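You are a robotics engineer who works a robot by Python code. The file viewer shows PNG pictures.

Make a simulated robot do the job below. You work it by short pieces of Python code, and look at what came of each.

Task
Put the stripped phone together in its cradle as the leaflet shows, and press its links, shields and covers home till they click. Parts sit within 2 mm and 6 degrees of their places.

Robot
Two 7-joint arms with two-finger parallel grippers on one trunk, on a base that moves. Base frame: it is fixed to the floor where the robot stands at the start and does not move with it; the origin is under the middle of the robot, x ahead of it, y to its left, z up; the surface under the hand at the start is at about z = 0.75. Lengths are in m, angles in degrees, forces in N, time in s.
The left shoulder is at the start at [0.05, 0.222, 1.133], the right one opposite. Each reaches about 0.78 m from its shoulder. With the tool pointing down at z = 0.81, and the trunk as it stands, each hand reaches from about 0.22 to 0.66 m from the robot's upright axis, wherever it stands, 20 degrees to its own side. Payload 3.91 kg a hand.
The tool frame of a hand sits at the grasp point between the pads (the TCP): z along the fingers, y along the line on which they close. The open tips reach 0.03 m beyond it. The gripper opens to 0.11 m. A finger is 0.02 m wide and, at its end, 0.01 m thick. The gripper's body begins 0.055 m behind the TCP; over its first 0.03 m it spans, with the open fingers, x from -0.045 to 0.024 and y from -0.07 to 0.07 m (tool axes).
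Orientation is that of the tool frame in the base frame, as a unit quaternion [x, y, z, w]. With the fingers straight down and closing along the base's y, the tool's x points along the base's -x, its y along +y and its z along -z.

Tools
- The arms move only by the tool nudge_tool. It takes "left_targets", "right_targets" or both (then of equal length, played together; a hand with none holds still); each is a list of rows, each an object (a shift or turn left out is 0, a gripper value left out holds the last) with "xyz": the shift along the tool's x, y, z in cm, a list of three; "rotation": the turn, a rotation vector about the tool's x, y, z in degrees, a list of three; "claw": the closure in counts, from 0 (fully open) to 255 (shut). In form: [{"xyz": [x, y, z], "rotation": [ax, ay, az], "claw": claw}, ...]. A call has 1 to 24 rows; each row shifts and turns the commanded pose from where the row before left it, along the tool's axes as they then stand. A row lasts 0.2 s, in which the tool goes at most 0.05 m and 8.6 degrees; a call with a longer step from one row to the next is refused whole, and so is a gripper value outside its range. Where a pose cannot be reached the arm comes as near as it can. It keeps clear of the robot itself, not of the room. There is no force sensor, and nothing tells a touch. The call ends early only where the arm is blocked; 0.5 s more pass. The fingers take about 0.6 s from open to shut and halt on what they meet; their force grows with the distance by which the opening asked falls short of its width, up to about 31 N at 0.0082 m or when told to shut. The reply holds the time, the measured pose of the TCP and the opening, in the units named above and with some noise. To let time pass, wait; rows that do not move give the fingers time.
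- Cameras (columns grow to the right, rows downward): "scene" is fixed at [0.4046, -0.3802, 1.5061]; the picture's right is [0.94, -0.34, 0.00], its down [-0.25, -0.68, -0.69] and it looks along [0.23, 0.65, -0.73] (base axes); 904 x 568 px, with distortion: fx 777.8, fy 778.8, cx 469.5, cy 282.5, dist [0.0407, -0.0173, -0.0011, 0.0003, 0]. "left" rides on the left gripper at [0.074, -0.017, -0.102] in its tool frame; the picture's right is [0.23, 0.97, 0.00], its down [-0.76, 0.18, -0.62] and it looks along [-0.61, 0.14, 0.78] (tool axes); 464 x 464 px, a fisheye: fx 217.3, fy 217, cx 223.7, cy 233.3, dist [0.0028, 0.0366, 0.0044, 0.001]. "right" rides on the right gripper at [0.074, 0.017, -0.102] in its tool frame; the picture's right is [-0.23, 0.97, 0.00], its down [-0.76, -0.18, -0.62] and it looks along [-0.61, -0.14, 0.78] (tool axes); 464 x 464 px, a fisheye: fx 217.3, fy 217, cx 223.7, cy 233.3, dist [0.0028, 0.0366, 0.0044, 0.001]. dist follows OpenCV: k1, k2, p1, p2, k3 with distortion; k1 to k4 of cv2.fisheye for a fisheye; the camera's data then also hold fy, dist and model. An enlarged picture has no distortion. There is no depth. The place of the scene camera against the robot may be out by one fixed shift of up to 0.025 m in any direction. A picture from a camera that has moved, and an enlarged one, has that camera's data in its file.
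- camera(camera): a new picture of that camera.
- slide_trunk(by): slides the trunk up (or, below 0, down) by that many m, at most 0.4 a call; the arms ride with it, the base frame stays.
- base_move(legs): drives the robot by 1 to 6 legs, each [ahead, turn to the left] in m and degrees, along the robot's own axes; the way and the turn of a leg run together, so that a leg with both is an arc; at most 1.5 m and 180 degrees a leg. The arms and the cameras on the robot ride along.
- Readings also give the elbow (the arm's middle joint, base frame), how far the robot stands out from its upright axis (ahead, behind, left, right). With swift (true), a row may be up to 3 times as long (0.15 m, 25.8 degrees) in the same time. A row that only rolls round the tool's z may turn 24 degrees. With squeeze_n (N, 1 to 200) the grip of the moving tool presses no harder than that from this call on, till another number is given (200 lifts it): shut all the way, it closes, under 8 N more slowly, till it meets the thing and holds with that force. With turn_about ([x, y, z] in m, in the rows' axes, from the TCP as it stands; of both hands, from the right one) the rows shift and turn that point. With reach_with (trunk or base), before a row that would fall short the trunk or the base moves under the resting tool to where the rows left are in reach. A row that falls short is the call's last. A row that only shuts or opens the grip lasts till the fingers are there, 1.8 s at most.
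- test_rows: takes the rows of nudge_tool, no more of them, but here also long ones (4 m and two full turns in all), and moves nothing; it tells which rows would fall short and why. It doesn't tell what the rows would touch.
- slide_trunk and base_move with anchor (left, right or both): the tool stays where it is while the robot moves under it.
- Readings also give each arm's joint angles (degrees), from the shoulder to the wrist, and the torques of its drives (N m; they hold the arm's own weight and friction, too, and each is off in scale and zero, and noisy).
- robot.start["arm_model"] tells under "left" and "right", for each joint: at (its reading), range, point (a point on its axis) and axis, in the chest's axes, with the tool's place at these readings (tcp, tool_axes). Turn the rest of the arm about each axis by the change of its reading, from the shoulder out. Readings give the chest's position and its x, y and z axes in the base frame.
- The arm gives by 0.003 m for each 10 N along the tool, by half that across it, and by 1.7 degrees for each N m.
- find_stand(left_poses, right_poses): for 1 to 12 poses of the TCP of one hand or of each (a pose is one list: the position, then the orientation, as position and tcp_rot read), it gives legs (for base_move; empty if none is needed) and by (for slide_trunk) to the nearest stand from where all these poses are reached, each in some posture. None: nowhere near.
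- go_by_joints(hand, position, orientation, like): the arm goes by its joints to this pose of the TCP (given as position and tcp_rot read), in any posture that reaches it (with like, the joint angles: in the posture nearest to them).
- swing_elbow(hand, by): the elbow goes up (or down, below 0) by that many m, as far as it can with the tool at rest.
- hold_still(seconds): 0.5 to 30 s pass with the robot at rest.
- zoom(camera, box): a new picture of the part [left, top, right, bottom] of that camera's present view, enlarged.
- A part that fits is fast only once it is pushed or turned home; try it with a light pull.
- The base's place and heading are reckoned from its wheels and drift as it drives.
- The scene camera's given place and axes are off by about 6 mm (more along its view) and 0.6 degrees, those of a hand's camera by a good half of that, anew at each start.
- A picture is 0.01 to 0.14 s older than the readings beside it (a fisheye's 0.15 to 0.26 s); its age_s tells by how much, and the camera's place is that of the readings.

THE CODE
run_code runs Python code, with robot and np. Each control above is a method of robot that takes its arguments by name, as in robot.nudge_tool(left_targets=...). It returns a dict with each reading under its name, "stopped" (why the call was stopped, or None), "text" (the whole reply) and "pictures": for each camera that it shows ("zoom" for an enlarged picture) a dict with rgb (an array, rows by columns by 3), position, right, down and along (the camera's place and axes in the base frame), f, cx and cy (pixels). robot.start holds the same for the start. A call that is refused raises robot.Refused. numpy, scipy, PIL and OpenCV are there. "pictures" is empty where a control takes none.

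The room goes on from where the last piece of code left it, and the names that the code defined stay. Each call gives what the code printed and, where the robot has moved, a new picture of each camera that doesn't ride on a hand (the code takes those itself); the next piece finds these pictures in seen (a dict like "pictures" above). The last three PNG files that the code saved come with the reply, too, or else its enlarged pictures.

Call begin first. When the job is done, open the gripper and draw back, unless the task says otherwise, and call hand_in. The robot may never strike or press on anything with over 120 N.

Request:
begin()

```text
The code runs in /workdir/runs/start0.
time_s: 0.0
left_position: [0.4227, 0.3285, 1.0105]
left_tcp_rot: [-0.001, 1.0, 0.0, 0.0]
left_width: 0.1099
left_joint angles: [-37.2, 125.7, 32.5, 103.9, 115.4, -74.4, 31.3]
left_joint torques: [10.08, 6.46, 5.45, -3.46, 0.03, -0.03, 0.0]
left_elbow: [0.1743, 0.4588, 1.2688]
right_position: [0.4712, -0.1075, 1.0114]
right_tcp_rot: [0.001, 1.0, 0.001, 0.0]
right_width: 0.1098
right_joint angles: [92.4, 28.7, -80.5, 90.1, -87.8, 100.7, -118.2]
right_joint torques: [14.16, -0.36, 5.74, -0.57, 0.0, -0.08, -0.07]
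right_elbow: [0.3178, -0.3472, 1.1491]
trunk travel left (down, up): [-0.375, 0.107]
robot x, y, heading: [-0.0011, -0.0019, -0.2]
stands out: [0.517, 0.293, 0.532, 0.413]
chest position: [-0.0014, 0.001, 1.133]
chest axes: [[1.0, 0.0, 0.0], [0.0, 1.0, 0.0], [0.0, 0.0, 1.0]]
at 0 s; pictures: scene
```

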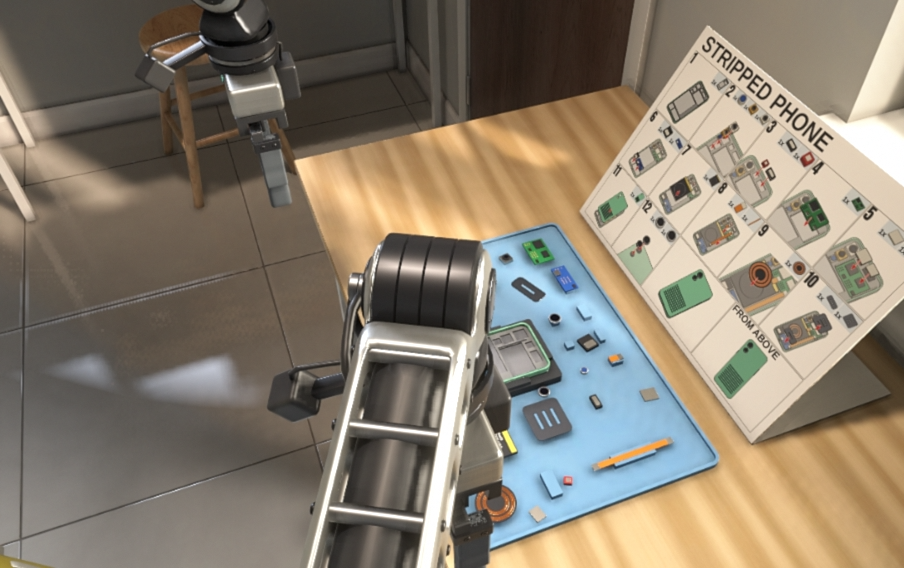

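```python
from PIL import Image
import cv2
print(robot.start.keys())
print(robot.start['text'])
print(robot.start['arm_model'])
def save(p,name):
    Image.fromarray(p['rgb']).save(name)
r=robot.zoom(camera='scene',box=[570,10,904,450]); 
print({k:(v if k!='rgb' else v.shape) for k,v in r['pictures']['zoom'].items()})
save(r['pictures']['zoom'],'a.png')
r=robot.camera(camera='left'); save(r['pictures']['left'],'b.png')
r=robot.camera(camera='right'); save(r['pictures']['right'],'c.png')
print({k:(v if k!='rgb' else v.shape) for k,v in r['pictures']['right'].items()})
```

```text
dict_keys(['stopped', 'text', 'time_s', 'left_position', 'left_tcp_rot', 'left_width', 'left_joint angles', 'left_joint torques', 'left_elbow', 'right_position', 'right_tcp_rot', 'right_width', 'right_joint angles', 'right_joint torques', 'right_elbow', 'trunk travel left (down, up)', 'robot x, y, heading', 'stands out', 'chest position', 'chest axes', 'pictures', 'arm_model'])
time_s: 0.0
left_position: [0.4227, 0.3285, 1.0105]
left_tcp_rot: [-0.001, 1.0, 0.0, 0.0]
left_width: 0.1099
left_joint angles: [-37.2, 125.7, 32.5, 103.9, 115.4, -74.4, 31.3]
left_joint torques: [10.08, 6.46, 5.45, -3.46, 0.03, -0.03, 0.0]
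left_elbow: [0.1743, 0.4588, 1.2688]
right_position: [0.4712, -0.1075, 1.0114]
right_tcp_rot: [0.001, 1.0, 0.001, 0.0]
right_width: 0.1098
right_joint angles: [92.4, 28.7, -80.5, 90.1, -87.8, 100.7, -118.2]
right_joint torques: [14.16, -0.36, 5.74, -0.57, 0.0, -0.08, -0.07]
right_elbow: [0.3178, -0.3472, 1.1491]
trunk travel left (down, up): [-0.375, 0.107]
robot x, y, heading: [-0.0011, -0.0019, -0.2]
stands out: [0.517, 0.293, 0.532, 0.413]
chest position: [-0.0014, 0.001, 1.133]
chest axes: [[1.0, 0.0, 0.0], [0.0, 1.0, 0.0], [0.0, 0.0, 1.0]]
{'left': {'at': [-37.15, 125.71, 32.53, 103.92, 115.35, -74.42, 31.31], 'range': [[-66.0, 170.0], [-23.0, 147.0], [-147.0, 147.0], [2.0, 144.0], [-164.0, 164.0], [-115.0, 115.0], [-172.0, 172.0]], 'point': [[0.05, 0.1578, 0.0], [0.05, 0.2222, 0.0], [0.0815, 0.2947, 0.0415], [0.1736, 0.4576, 0.1352], [0.2608, 0.4258, 0.1188], [0.4221, 0.3278, 0.0662], [0.4221, 0.3279, 0.0112]], 'axis': [[0.0, -1.0, 0.0], [0.7971, 0.0, -0.6039], [-0.3525, -0.812, -0.4652], [0.0152, 0.4921, -0.8704], [-0.8234, 0.5, 0.2683], [-0.5191, -0.8547, -0.0004], [-0.0004, -0.0002, 1.0]], 'slides': [False, False, False, False, False, False, False], 'tcp': [0.4222, 0.3279, -0.1238], 'tool_axes': [[-1.0, -0.0006, -0.0004], [-0.0006, 1.0, 0.0002], [0.0004, 0.0002, -1.0]]}, 'right': {'at': [92.42, 28.74, -80.48, 90.15, -87.81, 100.66, -118.2], 'range': [[-66.0, 170.0], [-23.0, 147.0], [-147.0, 147.0], [2.0, 144.0], [-164.0, 164.0], [-115.0, 115.0], [-172.0, 172.0]], 'point': [[0.05, -0.1578, 0.0], [0.05, -0.2222, 0.0], [0.1282, -0.2652, 0.0033], [0.32, -0.3481, 0.0147], [0.3804, -0.2778, 0.0325], [0.4714, -0.1083, 0.0688], [0.4714, -0.1082, 0.0138]], 'axis': [[0.0, -1.0, 0.0], [0.0421, 0.0, -0.9991], [0.876, -0.4809, 0.037], [-0.1211, -0.145, 0.982], [0.4646, 0.8659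, 0.1852], [-0.8812, 0.4728, 0.0001], [0.0, 0.0002, -1.0]], 'slides': [False, False, False, False, False, False, False], 'tcp': [0.4714, -0.1082, -0.1212], 'tool_axes': [[-1.0, 0.0004, 0.0], [0.0004, 1.0, 0.0002], [0.0, 0.0002, -1.0]]}}
{'position': array([ 0.4046, -0.3802,  1.5061]), 'right': array([ 0.9414, -0.3373,  0.    ]), 'down': array([-0.2451, -0.6841, -0.687 ]), 'along': array([ 0.2317,  0.6467, -0.7267]), 'f': 1014.8, 'cx': 295.3, 'cy': 352.7, 'age_s': 0.071, 'rgb': (571, 904, 3)}
{'position': array([ 0.3956, -0.0896,  1.1134]), 'right': array([ 2.285e-01,  9.736e-01, -2.000e-04]), 'down': array([ 0.7608, -0.1784,  0.624 ]), 'along': array([ 0.6075, -0.1426, -0.7815]), 'f': 217.3, 'cx': 223.7, 'cy': 233.3, 'fy': 217.0, 'dist': array([0.0028, 0.0366, 0.0044, 0.001 ]), 'model': 'fisheye', 'age_s': 0.174, 'rgb': (464, 464, 3)}
at 0 s; pictures: a.png, b.png, c.png
```

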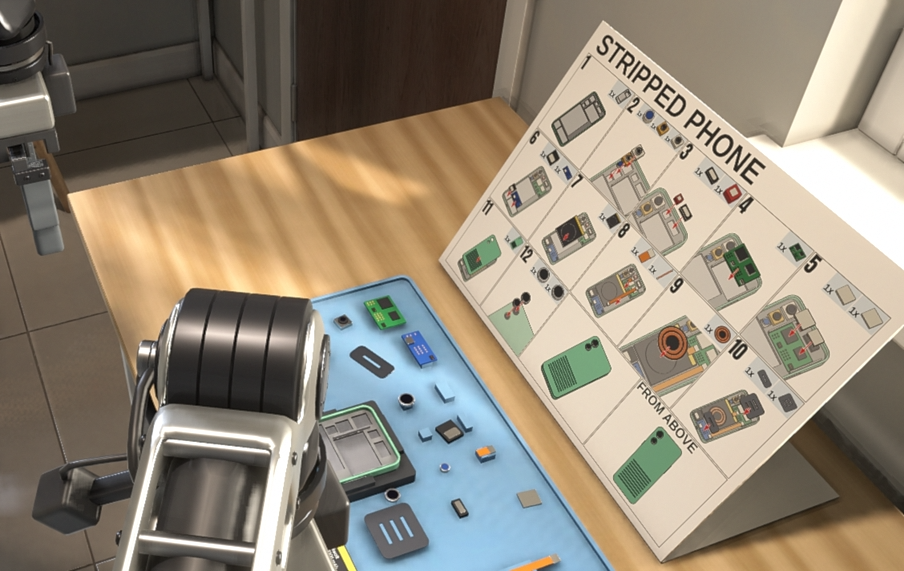

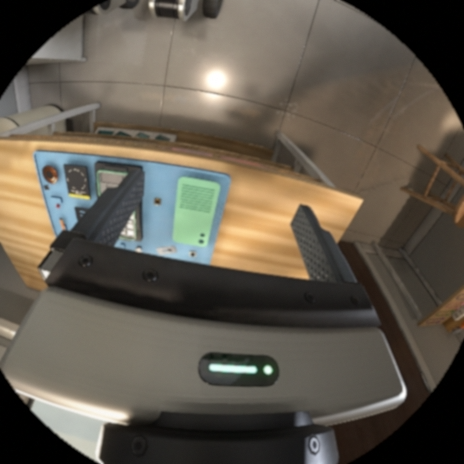

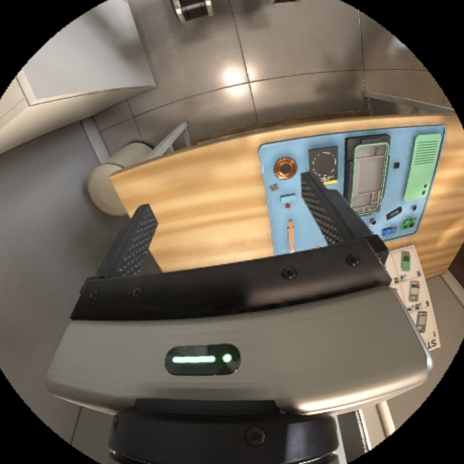

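```python
def zoom(cam,box):
    return robot.zoom(camera=cam,box=box)['pictures']['zoom']
z1=zoom('scene',[640,55,790,150]); save(z1,'a.png')
z2=zoom('scene',[690,100,840,195]); save(z2,'b.png')
z3=zoom('scene',[750,160,900,255]); save(z3,'c.png')
print(z1['f'],z1['rgb'].shape)
```

```text
4691.0 (571, 904, 3)
at 0 s; pictures: a.png, b.png, c.png
```

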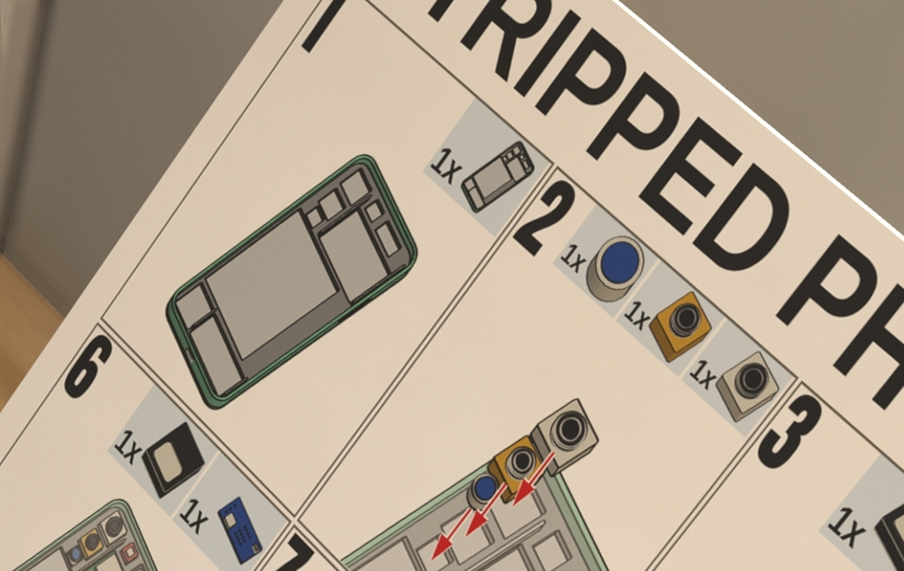

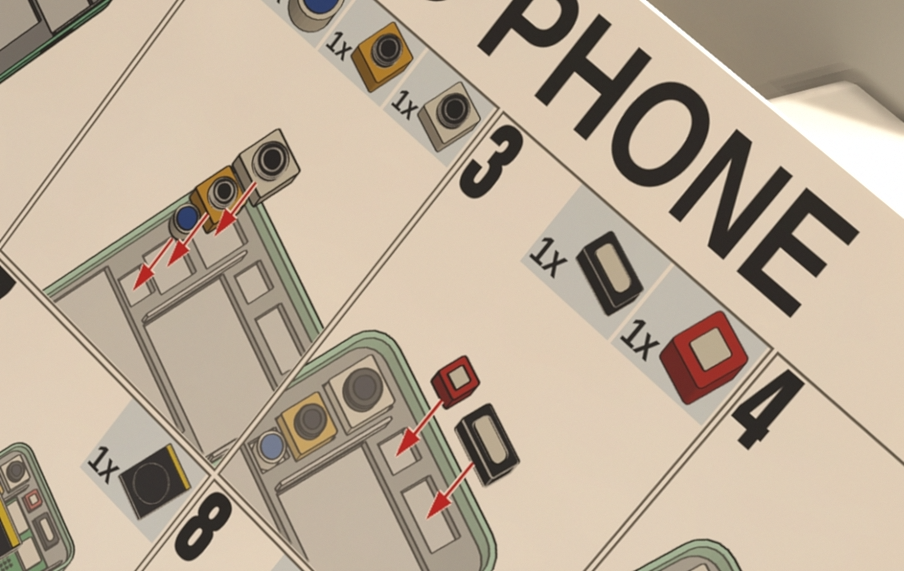

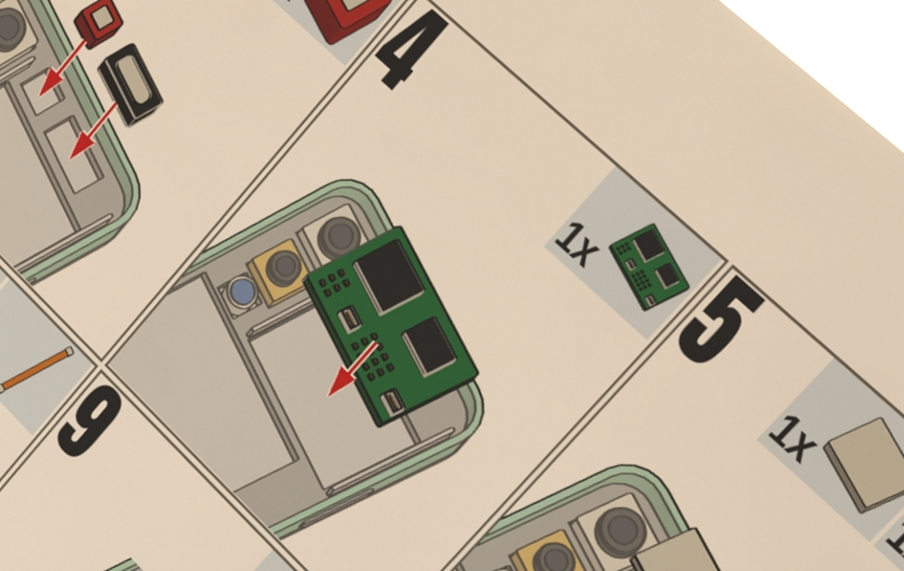

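```python
SC=robot.start['pictures']['scene']
print({k:v for k,v in SC.items() if k!='rgb'})
def ray(p,u,v):
    uv=np.array([[[u,v]]],float)
    fy=p.get('fy',p['f'])
    K=np.array([[p['f'],0,p['cx']],[0,fy,p['cy']],[0,0,1]])
    if p.get('model')=='fisheye':
        n=cv2.fisheye.undistortPoints(uv,K,np.array(p['dist'],float))[0,0]
    elif 'dist' in p:
        n=cv2.undistortPoints(uv,K,np.array(p['dist'],float))[0,0]
    else:
        n=np.array([(u-p['cx'])/p['f'],(v-p['cy'])/fy])
    d=n[0]*np.array(p['right'])+n[1]*np.array(p['down'])+np.array(p['along'])
    return d/np.linalg.norm(d)
def hit(p,u,v,z):
    d=ray(p,u,v); o=np.array(p['position'])
    return o+d*(z-o[2])/d[2]
def proj(p,X):
    X=np.asarray(X,float); sh=X.shape[:-1]
    D=X.reshape(-1,3)-np.array(p['position'])
    x=D@np.array(p['right']);y=D@np.array(p['down']);z=D@np.array(p['along'])
    fy=p.get('fy',p['f'])
    if p.get('model')=='fisheye':
        r=np.hypot(x,y); th=np.arctan2(r,z); k=p['dist']
        td=th*(1+k[0]*th**2+k[1]*th**4+k[2]*th**6+k[3]*th**8)
        s=td/np.maximum(r,1e-12); a=x*s;b=y*s
    elif 'dist' in p:
        a=x/z;b=y/z;k=p['dist'];r2=a*a+b*b
        rad=1+k[0]*r2+k[1]*r2**2+k[4]*r2**3
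        a,b=a*rad+2*k[2]*a*b+k[3]*(r2+2*a*a), b*rad+k[2]*(r2+2*b*b)+2*k[3]*a*b
    else:
        a=x/z;b=y/z
    return np.stack([p['f']*a+p['cx'],fy*b+p['cy']],-1).reshape(sh+(2,))
BL=hit(SC,580,213,0.752);BR=hit(SC,752,443,0.752)
e1=(BR-BL)/np.linalg.norm(BR-BL)
d=ray(SC,708,25);o=np.array(SC['position'])
TL=o+d*((BL-o)@e1)/(d@e1)
print(BL,BR,TL,np.linalg.norm(BR-BL),np.linalg.norm(TL-BL))
e2=(BL-TL)/np.linalg.norm(TL-BL)
Wl=np.linalg.norm(BR-BL);Hl=np.linalg.norm(TL-BL)
def leaf(u0,v0,u1,v1,W=1000):
    s=(u1-u0)*Wl/W; H=int((v1-v0)*Hl/s)
    uu,vv=np.meshgrid(u0*Wl+np.arange(W)*s,v0*Hl+np.arange(H)*s)
    X=TL+uu[...,None]*e1+vv[...,None]*e2
    px=proj(SC,X)
    x0,y0=px.reshape(-1,2).min(0);x1,y1=px.reshape(-1,2).max(0)
    out=np.zeros((H,W,3),np.uint8)
    for xa in np.arange(x0,x1,140):
        for ya in np.arange(y0,y1,86):
            xa_=min(max(0,xa-5),904-150); ya_=min(max(0,ya-4),568-94)
            z=zoom('scene',[int(xa_),int(ya_),int(xa_)+150,int(ya_)+94])
            q=proj(z,X).astype(np.float32)
            h,w=z['rgb'].shape[:2]
            m=(q[...,0]>1)&(q[...,0]<w-2)&(q[...,1]>1)&(q[...,1]<h-2)
            im=cv2.remap(z['rgb'],q[...,0],q[...,1],cv2.INTER_CUBIC)
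            out[m]=im[m]
    return out
LF=leaf(0,0,1,1,3000)
print(LF.shape)
Image.fromarray(LF).save('leaf.png')
Image.fromarray(cv2.resize(LF,None,fx=0.5,fy=0.5,interpolation=cv2.INTER_AREA)).save('a.png')
```

```text
{'position': array([ 0.4046, -0.3802,  1.5061]), 'right': array([ 0.9414, -0.3373,  0.    ]), 'down': array([-0.2451, -0.6841, -0.687 ]), 'along': array([ 0.2317,  0.6467, -0.7267]), 'f': 777.8, 'cx': 469.5, 'cy': 282.5, 'fy': 778.8, 'dist': array([ 0.0407, -0.0173, -0.0011,  0.0003,  0.    ]), 'model': 'radial', 'age_s': 0.071}
[0.84321379 0.36743348 0.752     ] [ 0.85765321 -0.04576797  0.752     ] [0.99074559 0.37258902 1.01465442] 0.41345367439470476 0.30129646552796124
(2186, 3000, 3)
at 0 s; pictures: a.png
```

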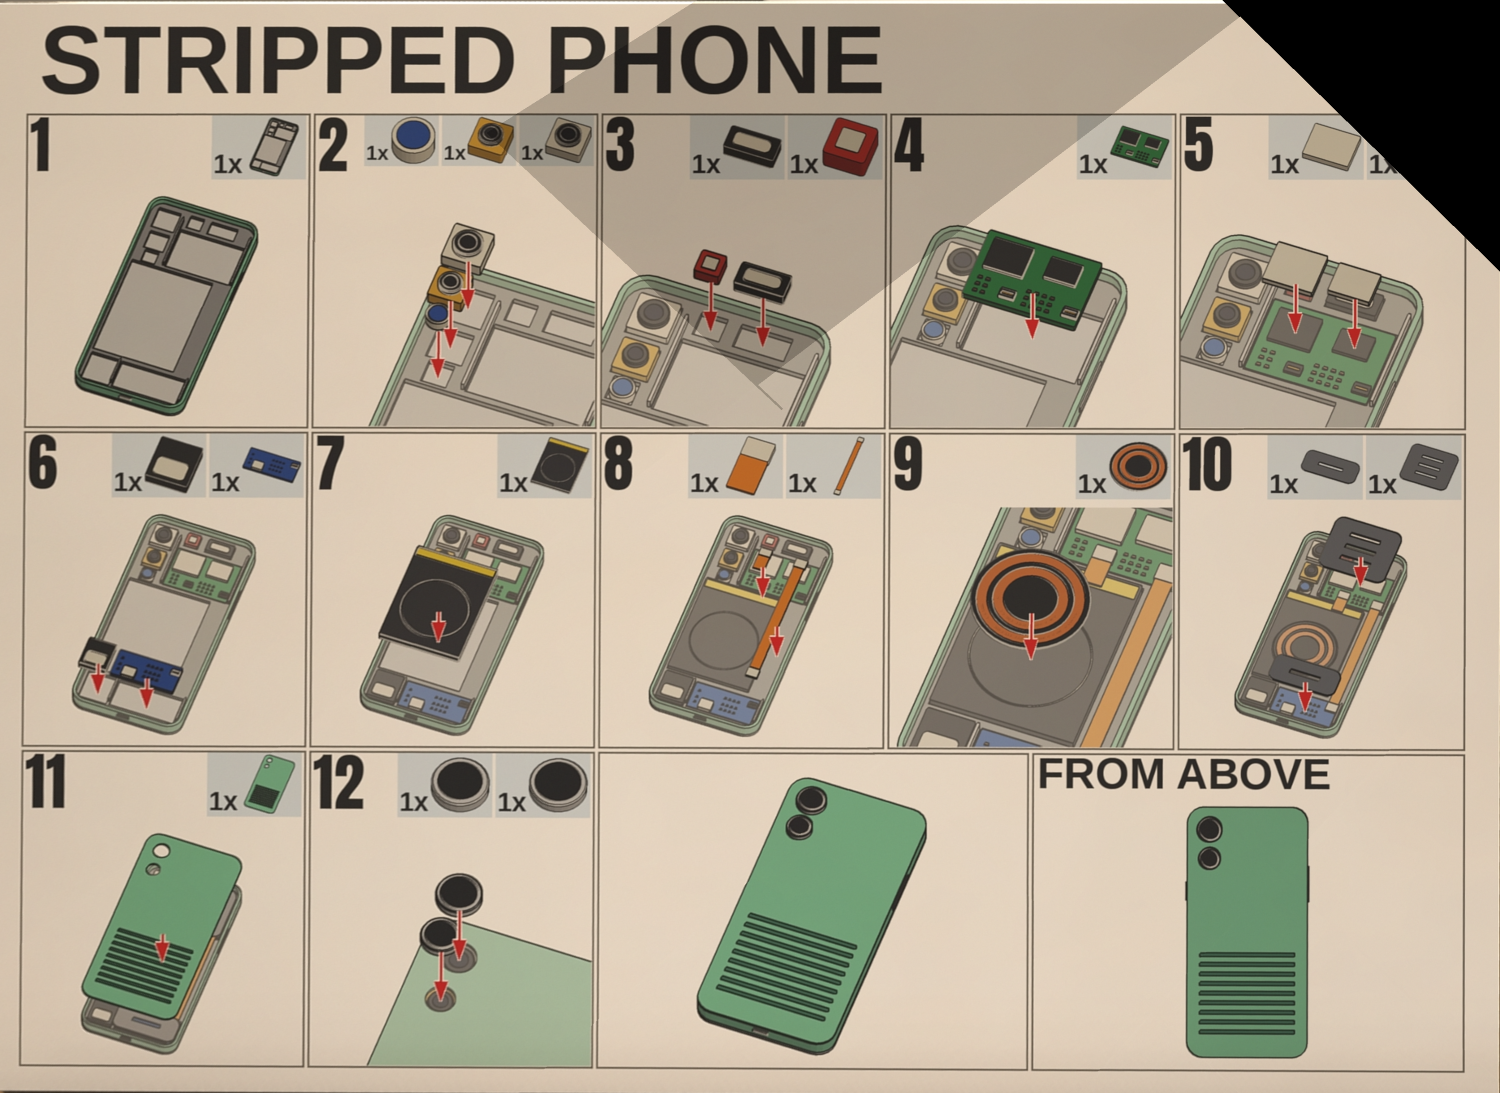

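```python
Image.fromarray(LF[220:870,30:1780]).save('a.png')
Image.fromarray(LF[220:870,1760:2950]).save('b.png')
Image.fromarray(LF[850:1510,30:1780]).save('c.png')
```

```text
at 0 s; pictures: a.png, b.png, c.png
```

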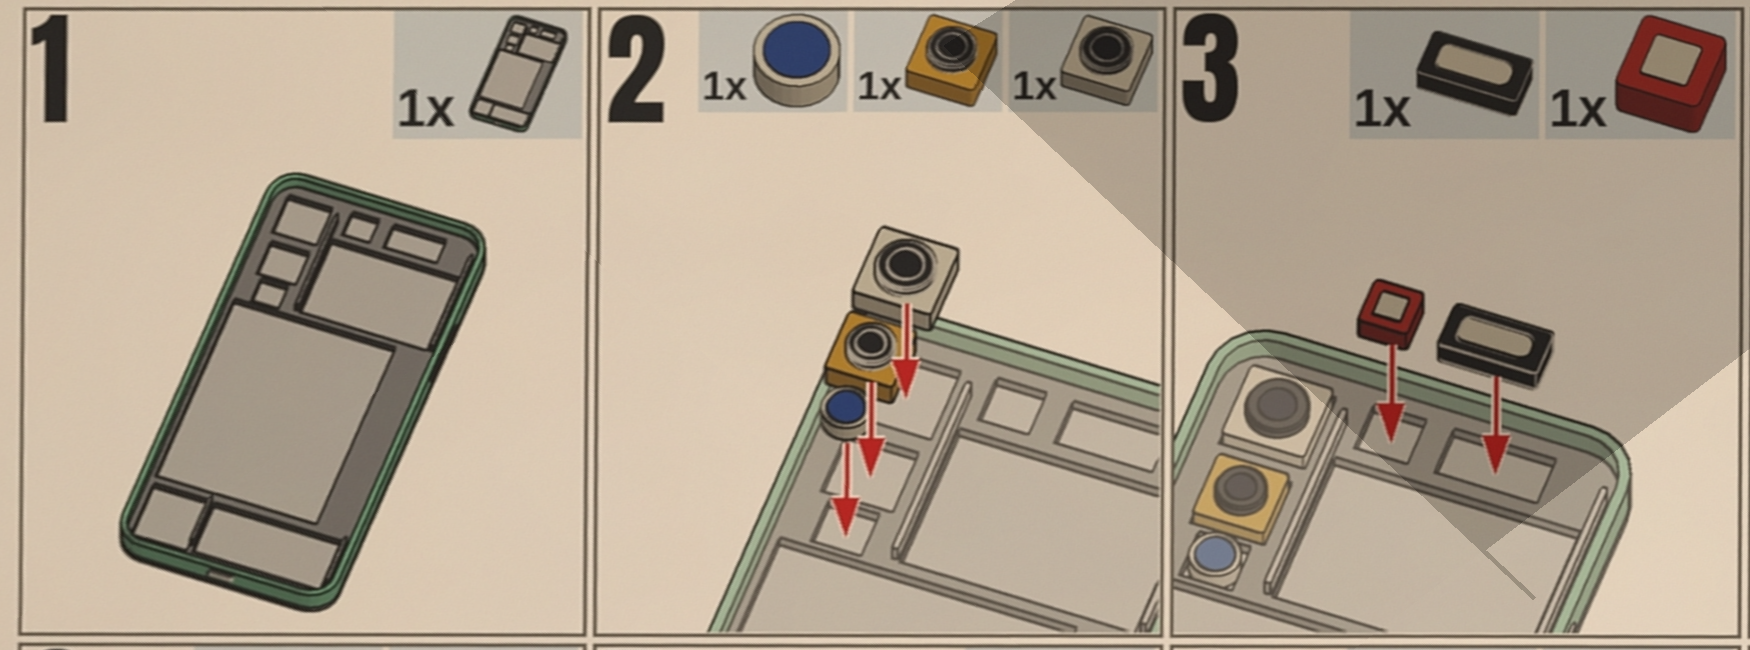

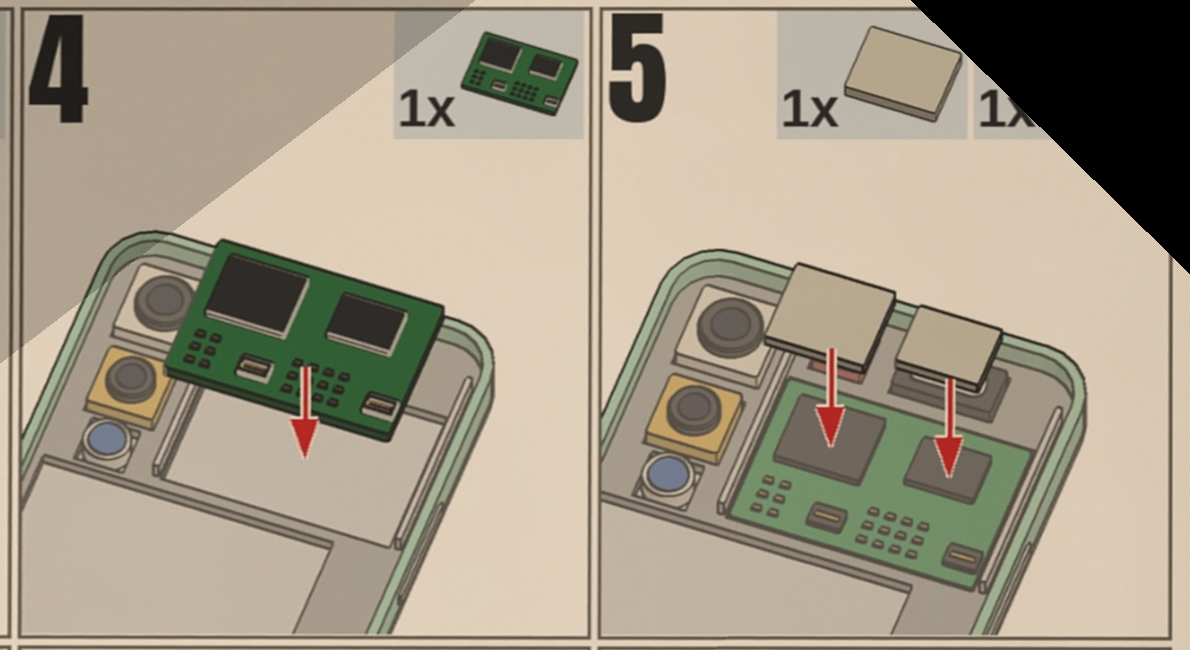

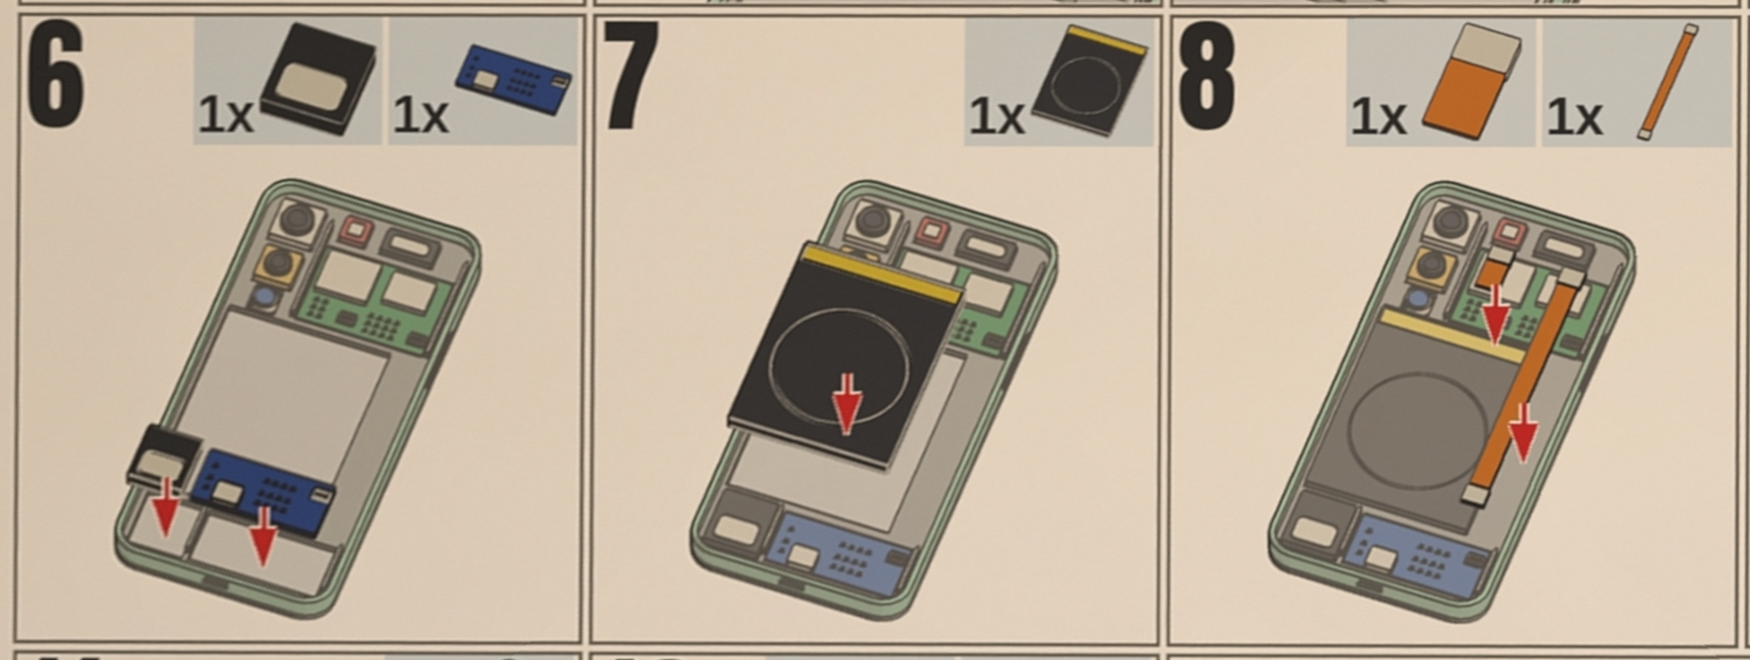

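```python
Image.fromarray(LF[850:1510,1760:2950]).save('a.png')
Image.fromarray(LF[1490:2150,30:1780]).save('b.png')
Image.fromarray(cv2.resize(LF[1000:1500,1250:1720],None,fx=2,fy=2,interpolation=cv2.INTER_CUBIC)).save('c.png')
```

```text
at 0 s; pictures: a.png, b.png, c.png
```

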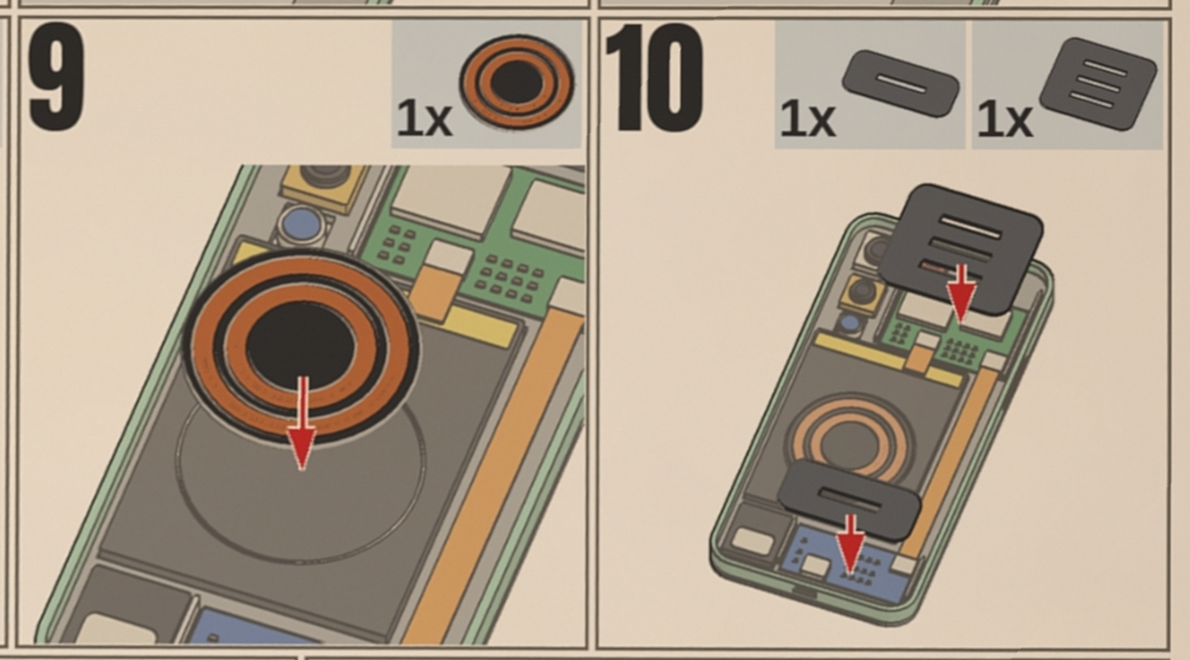

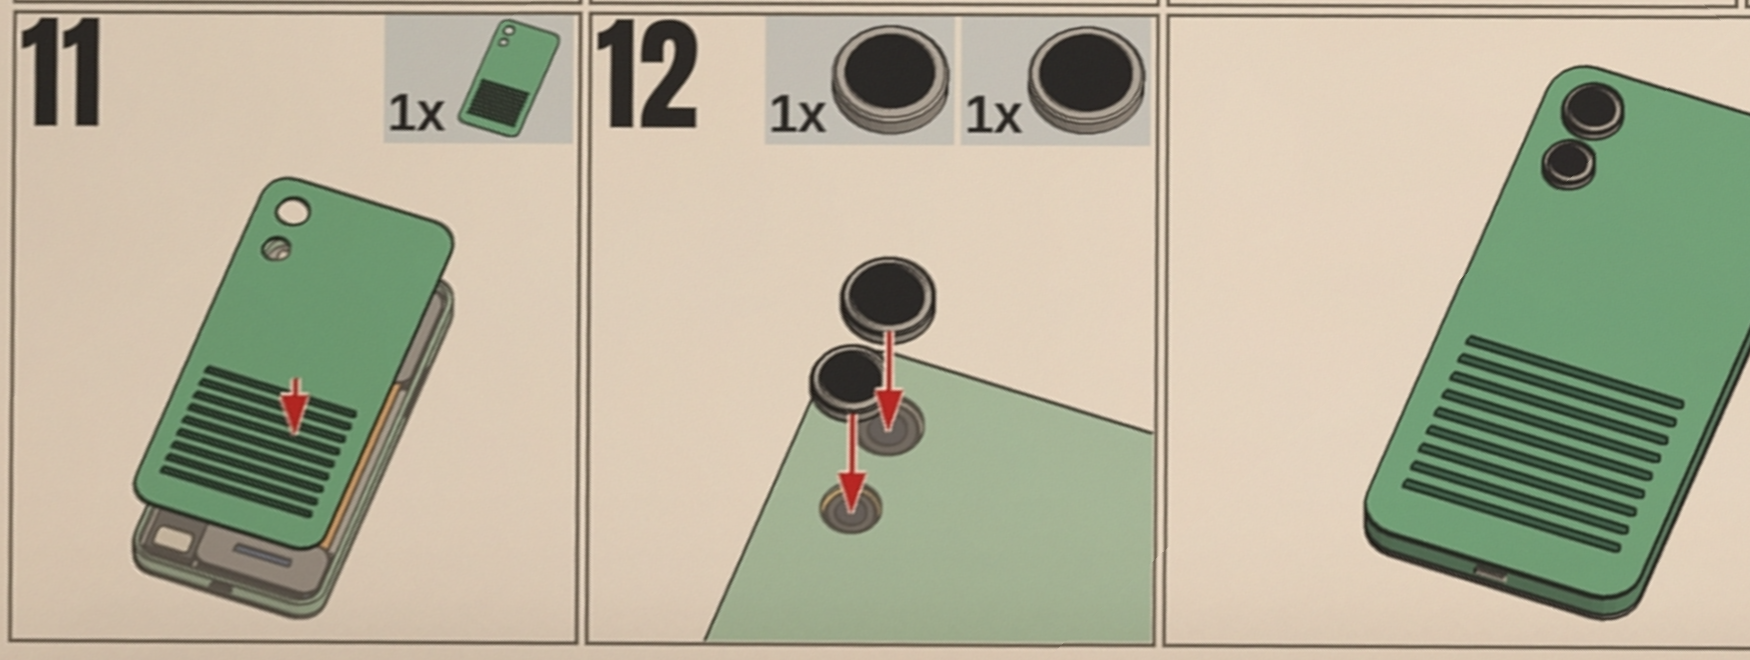

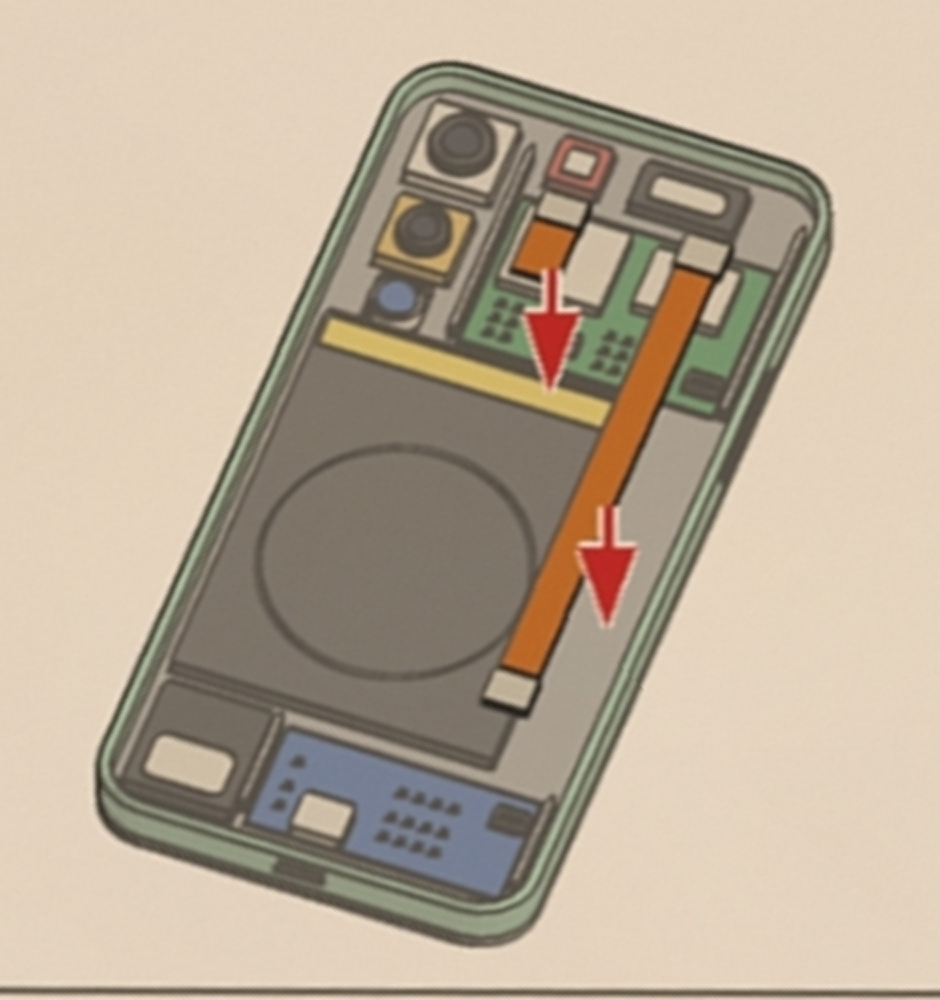

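```python
from scipy.spatial.transform import Rotation as Rot
import time
np.set_printoptions(precision=4,suppress=True,linewidth=160)
ST={'last':robot.start}
CMD={h:[np.array(robot.start[h+'_position']),Rot.from_quat(robot.start[h+'_tcp_rot'])] for h in('left','right')}
def Rdown(yaw=0,pitch=0):
    # yaw about base z; pitch about tool y
    return Rot.from_euler('z',yaw,degrees=True)*Rot.from_quat([0,1,0,0])*Rot.from_euler('y',pitch,degrees=True)
def meas(h,r=None):
    r=r or ST['last']
    return np.array(r[h+'_position']),Rot.from_quat(r[h+'_tcp_rot'])
def mkrows(p0,R0,p1,R1,step=0.04,rstep=8):
    dR=(R0.inv()*R1).as_rotvec()
    n=int(max(1,np.ceil(np.linalg.norm(p1-p0)/step),np.ceil(np.degrees(np.linalg.norm(dR))/rstep)))
    rows=[];R=R0
    for i in range(n):
        rows.append({'xyz':(R.inv().apply((p1-p0)/n)*100).tolist(),'rotation':np.degrees(dR/n).tolist()})
        R=R*Rot.from_rotvec(dR/n)
    return rows
def nudge(h,rows,**kw):
    r=robot.nudge_tool(**{h+'_targets':rows},**kw); ST['last']=r
    if r['stopped']: print('STOPPED',r['stopped'])
    return r
def move(h,p=None,R=None,step=0.04,rstep=8,**kw):
    p0,R0=CMD[h]
    p1=p0 if p is None else np.array(p,float); R1=R0 if R is None else R
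    rows=mkrows(p0,R0,p1,R1,step,rstep)
    for i in range(0,len(rows),24):
        r=nudge(h,rows[i:i+24],**kw)
        if r['stopped']:
            CMD[h]=list(meas(h)); print(r['text']); return r
    CMD[h]=[p1,R1]
    return r
r=move('right',[0.36,-0.33,1.0],Rdown(0))
print(r['text'])
print(r['pictures'].keys())
```

```text
time_s: 1.9
left_position: [0.4227, 0.3286, 1.0104]
left_tcp_rot: [-0.001, 1.0, 0.0, 0.0]
left_width: 0.1099
left_joint angles: [-37.2, 125.7, 32.5, 103.9, 115.4, -74.4, 31.3]
left_joint torques: [10.23, 6.88, 5.3, -3.38, 0.0, -0.02, 0.05]
left_elbow: [0.1743, 0.4588, 1.2688]
right_position: [0.3588, -0.3324, 1.0004]
right_tcp_rot: [0.0, 1.0, 0.002, 0.001]
right_width: 0.1098
right_joint angles: [86.9, 76.7, -74.7, 118.8, -84.6, 101.0, -137.6]
right_joint torques: [8.54, -0.53, 4.91, -1.19, 0.0, 0.07, -0.04]
right_elbow: [0.137, -0.5082, 1.1352]
right joints allow a turn about the tool's z of: [310.0, -30.0]
trunk travel left (down, up): [-0.375, 0.107]
robot x, y, heading: [-0.0011, -0.0019, -0.2]
stands out: [0.469, 0.293, 0.532, 0.572]
chest position: [-0.0013, 0.0011, 1.133]
chest axes: [[1.0, 0.0001, -0.0001], [-0.0001, 1.0, -0.0001], [0.0001, 0.0001, 1.0]]
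dict_keys([])
at 2 s; pictures: scene
```

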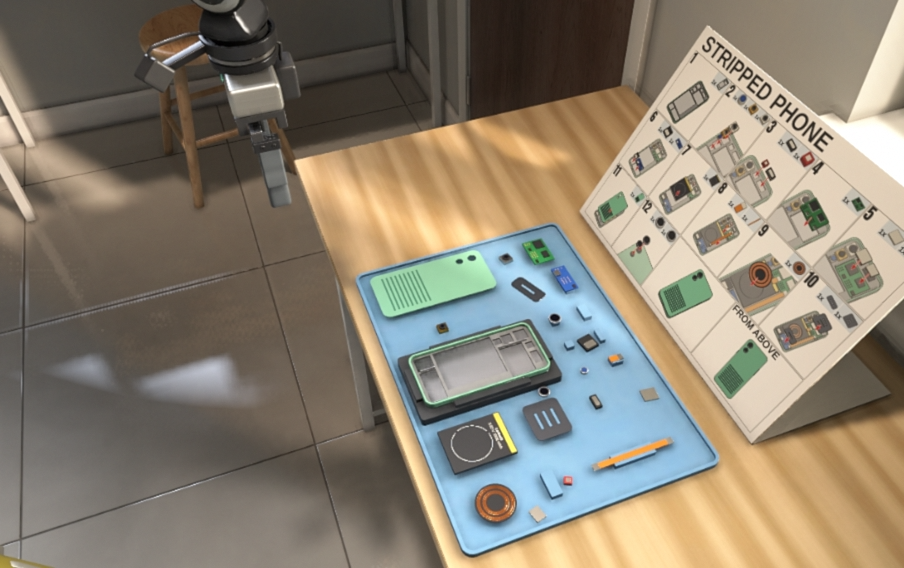

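```python
def ortho_scene(x0,x1,y0,y1,z,s=0.00025):
    # picture: up = +x, left = +y
    xs=np.arange(x1,x0,-s); ys=np.arange(y1,y0,-s)
    Y,Xx=np.meshgrid(ys,xs)
    X=np.stack([Xx,Y,np.full_like(Y,z)],-1)
    px=proj(SC,X)
    a0,b0=px.reshape(-1,2).min(0);a1,b1=px.reshape(-1,2).max(0)
    out=np.zeros(X.shape,np.uint8)
    for xa in np.arange(a0,a1,140):
        for ya in np.arange(b0,b1,86):
            xa_=min(max(0,xa-5),904-150); ya_=min(max(0,ya-4),568-94)
            z_=zoom('scene',[int(xa_),int(ya_),int(xa_)+150,int(ya_)+94])
            q=proj(z_,X).astype(np.float32)
            h,w=z_['rgb'].shape[:2]
            m=(q[...,0]>1)&(q[...,0]<w-2)&(q[...,1]>1)&(q[...,1]<h-2)
            im=cv2.remap(z_['rgb'],q[...,0],q[...,1],cv2.INTER_CUBIC)
            out[m]=im[m]
    return out
for uv in [(358,275),(554,224),(720,462),(468,555)]: print(hit(SC,*uv,0.753))
OM=ortho_scene(0.51,0.83,-0.10,0.38,0.755)
Image.fromarray(OM).save('a.png')
save(zoom('scene',[390,305,580,425]),'b.png')
save(zoom('scene',[520,290,670,420]),'c.png')
```

```text
[0.5083 0.3535 0.753 ]
[0.7975 0.3576 0.753 ]
[ 0.8108 -0.0551  0.753 ]
[ 0.5171 -0.0615  0.753 ]
at 2 s; pictures: a.png, b.png, c.png
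```

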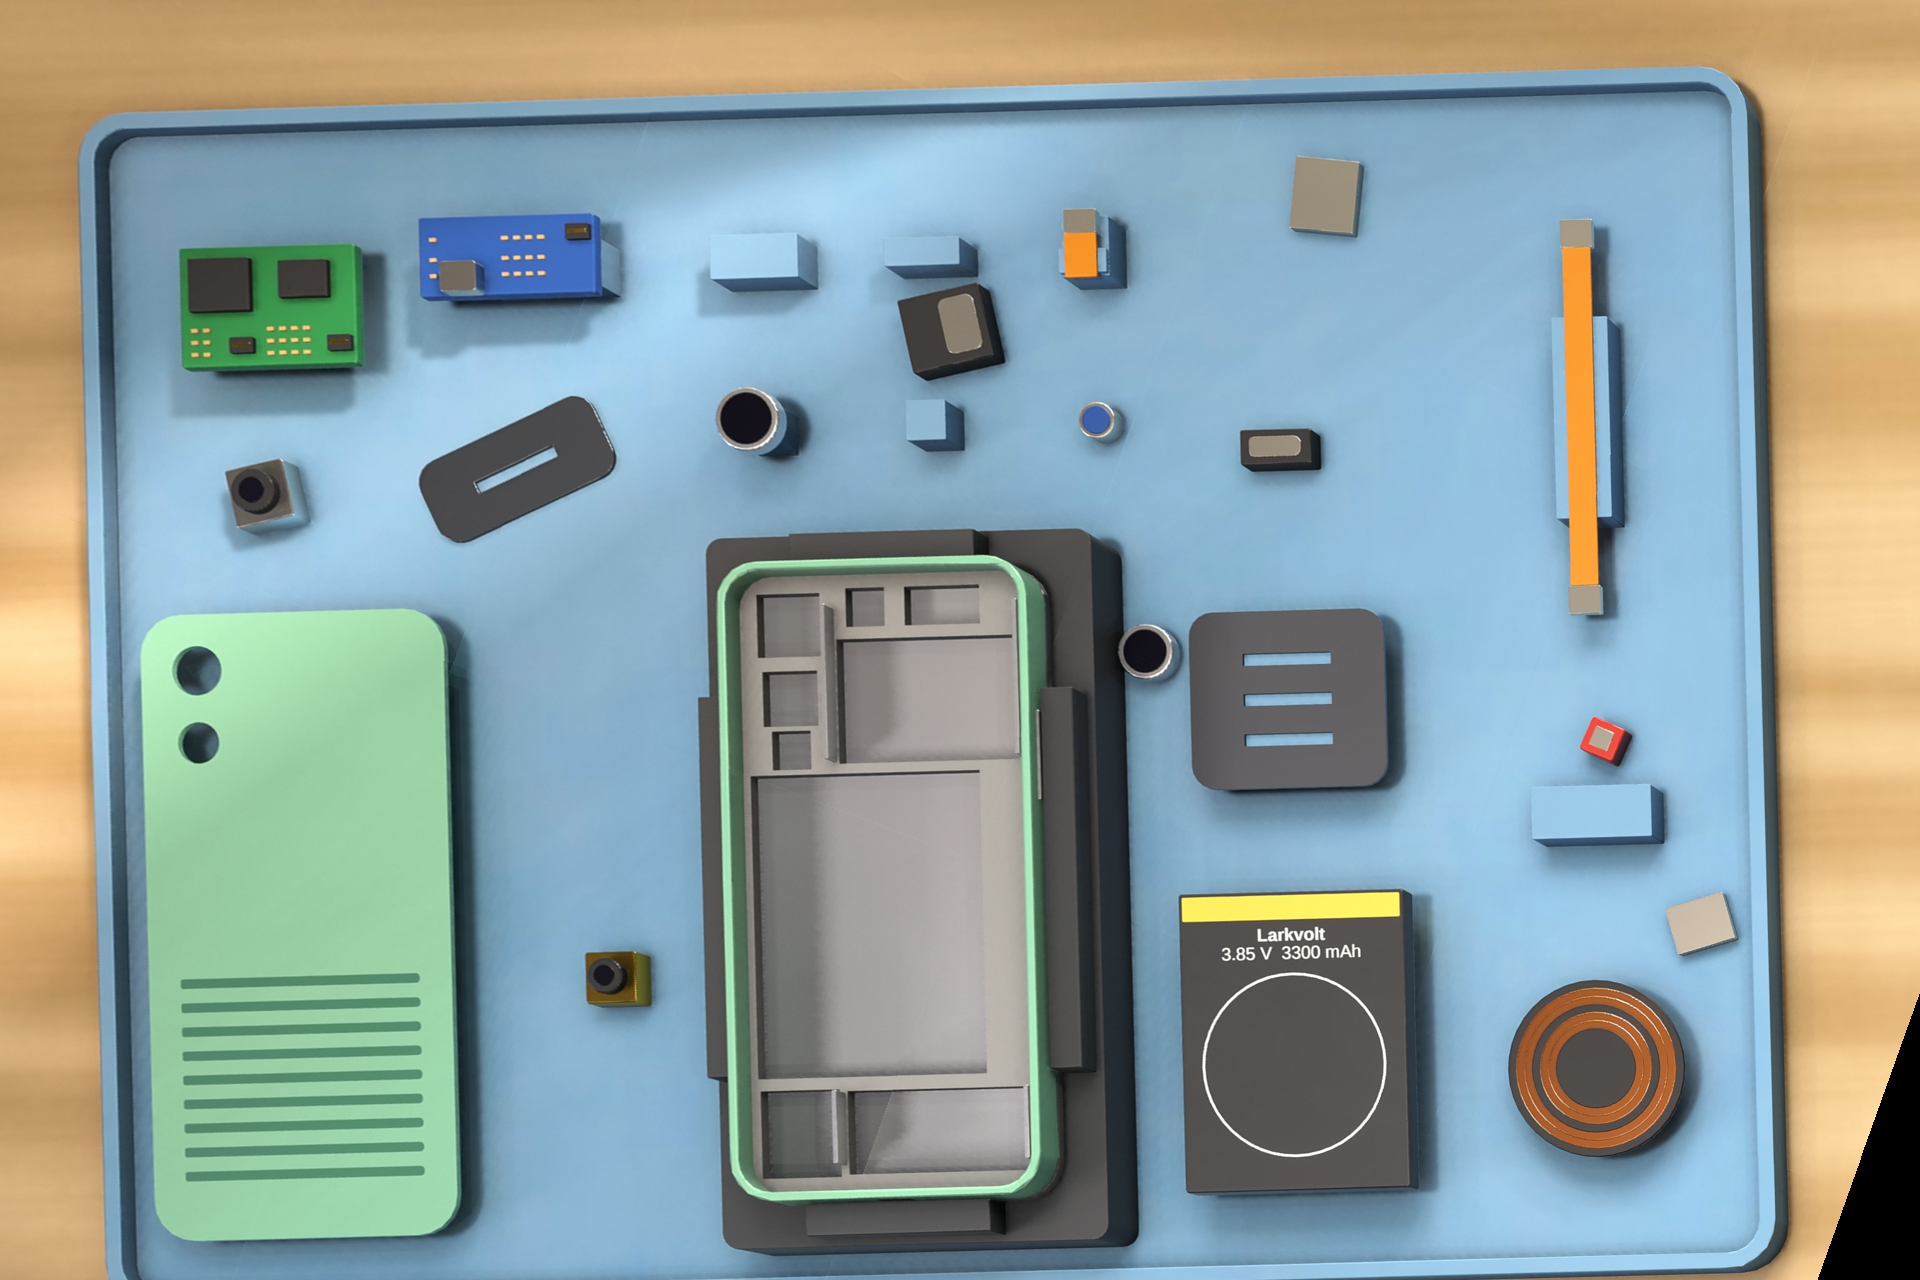

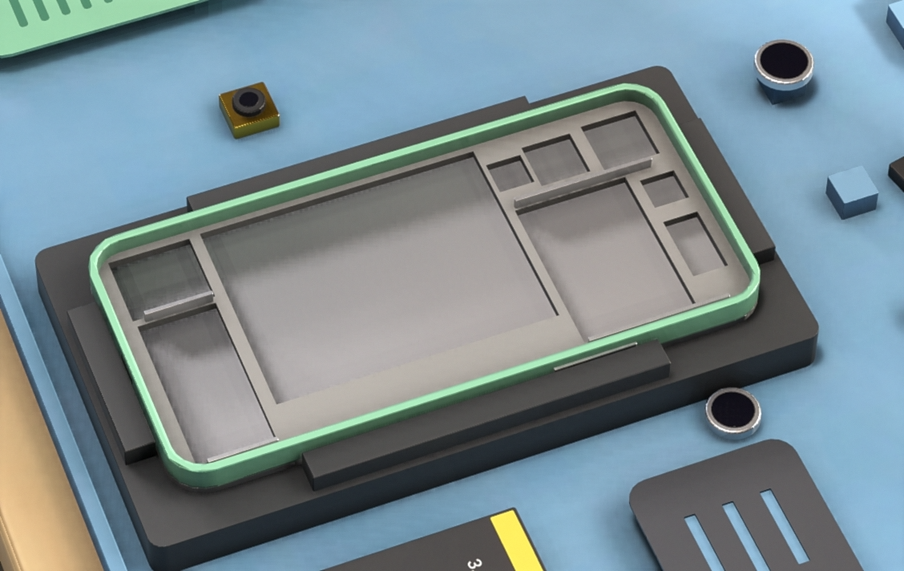

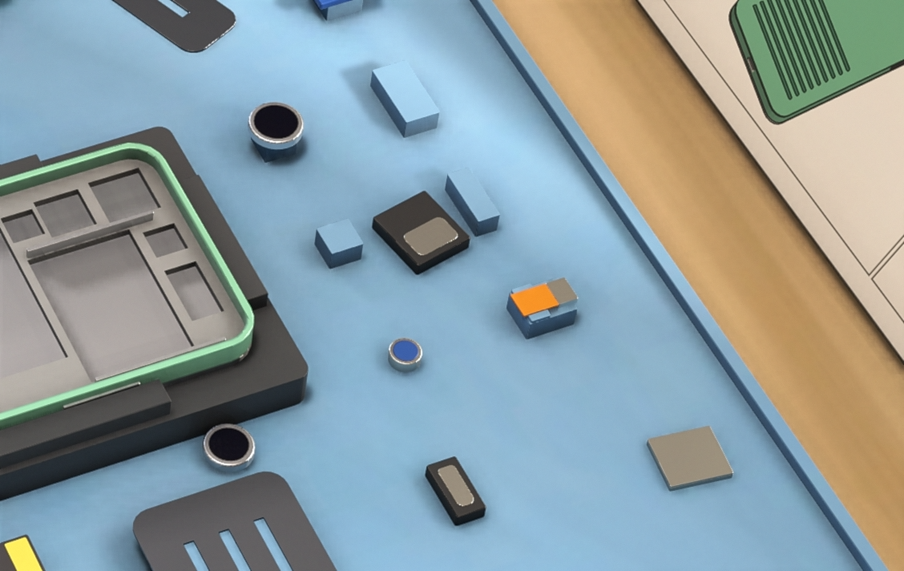

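```python
save(zoom('scene',[190,90,380,220]),'a.png')
z=zoom('left',[20,100,380,300]); save(z,'b.png'); print({k:(v if k!='rgb' else v.shape) for k,v in z.items()})
save(zoom('scene',[250,130,560,568]),'c.png')
```

```text
{'position': array([0.3483, 0.3114, 1.1103]), 'right': array([-0.2277,  0.9738,  0.0001]), 'down': array([0.7618, 0.1781, 0.6228]), 'along': array([ 0.6065,  0.1419, -0.7824]), 'f': 186.7, 'cx': 278.5, 'cy': 282.3, 'age_s': 0.172, 'rgb': (464, 464, 3)}
at 2 s; pictures: a.png, b.png, c.png
```

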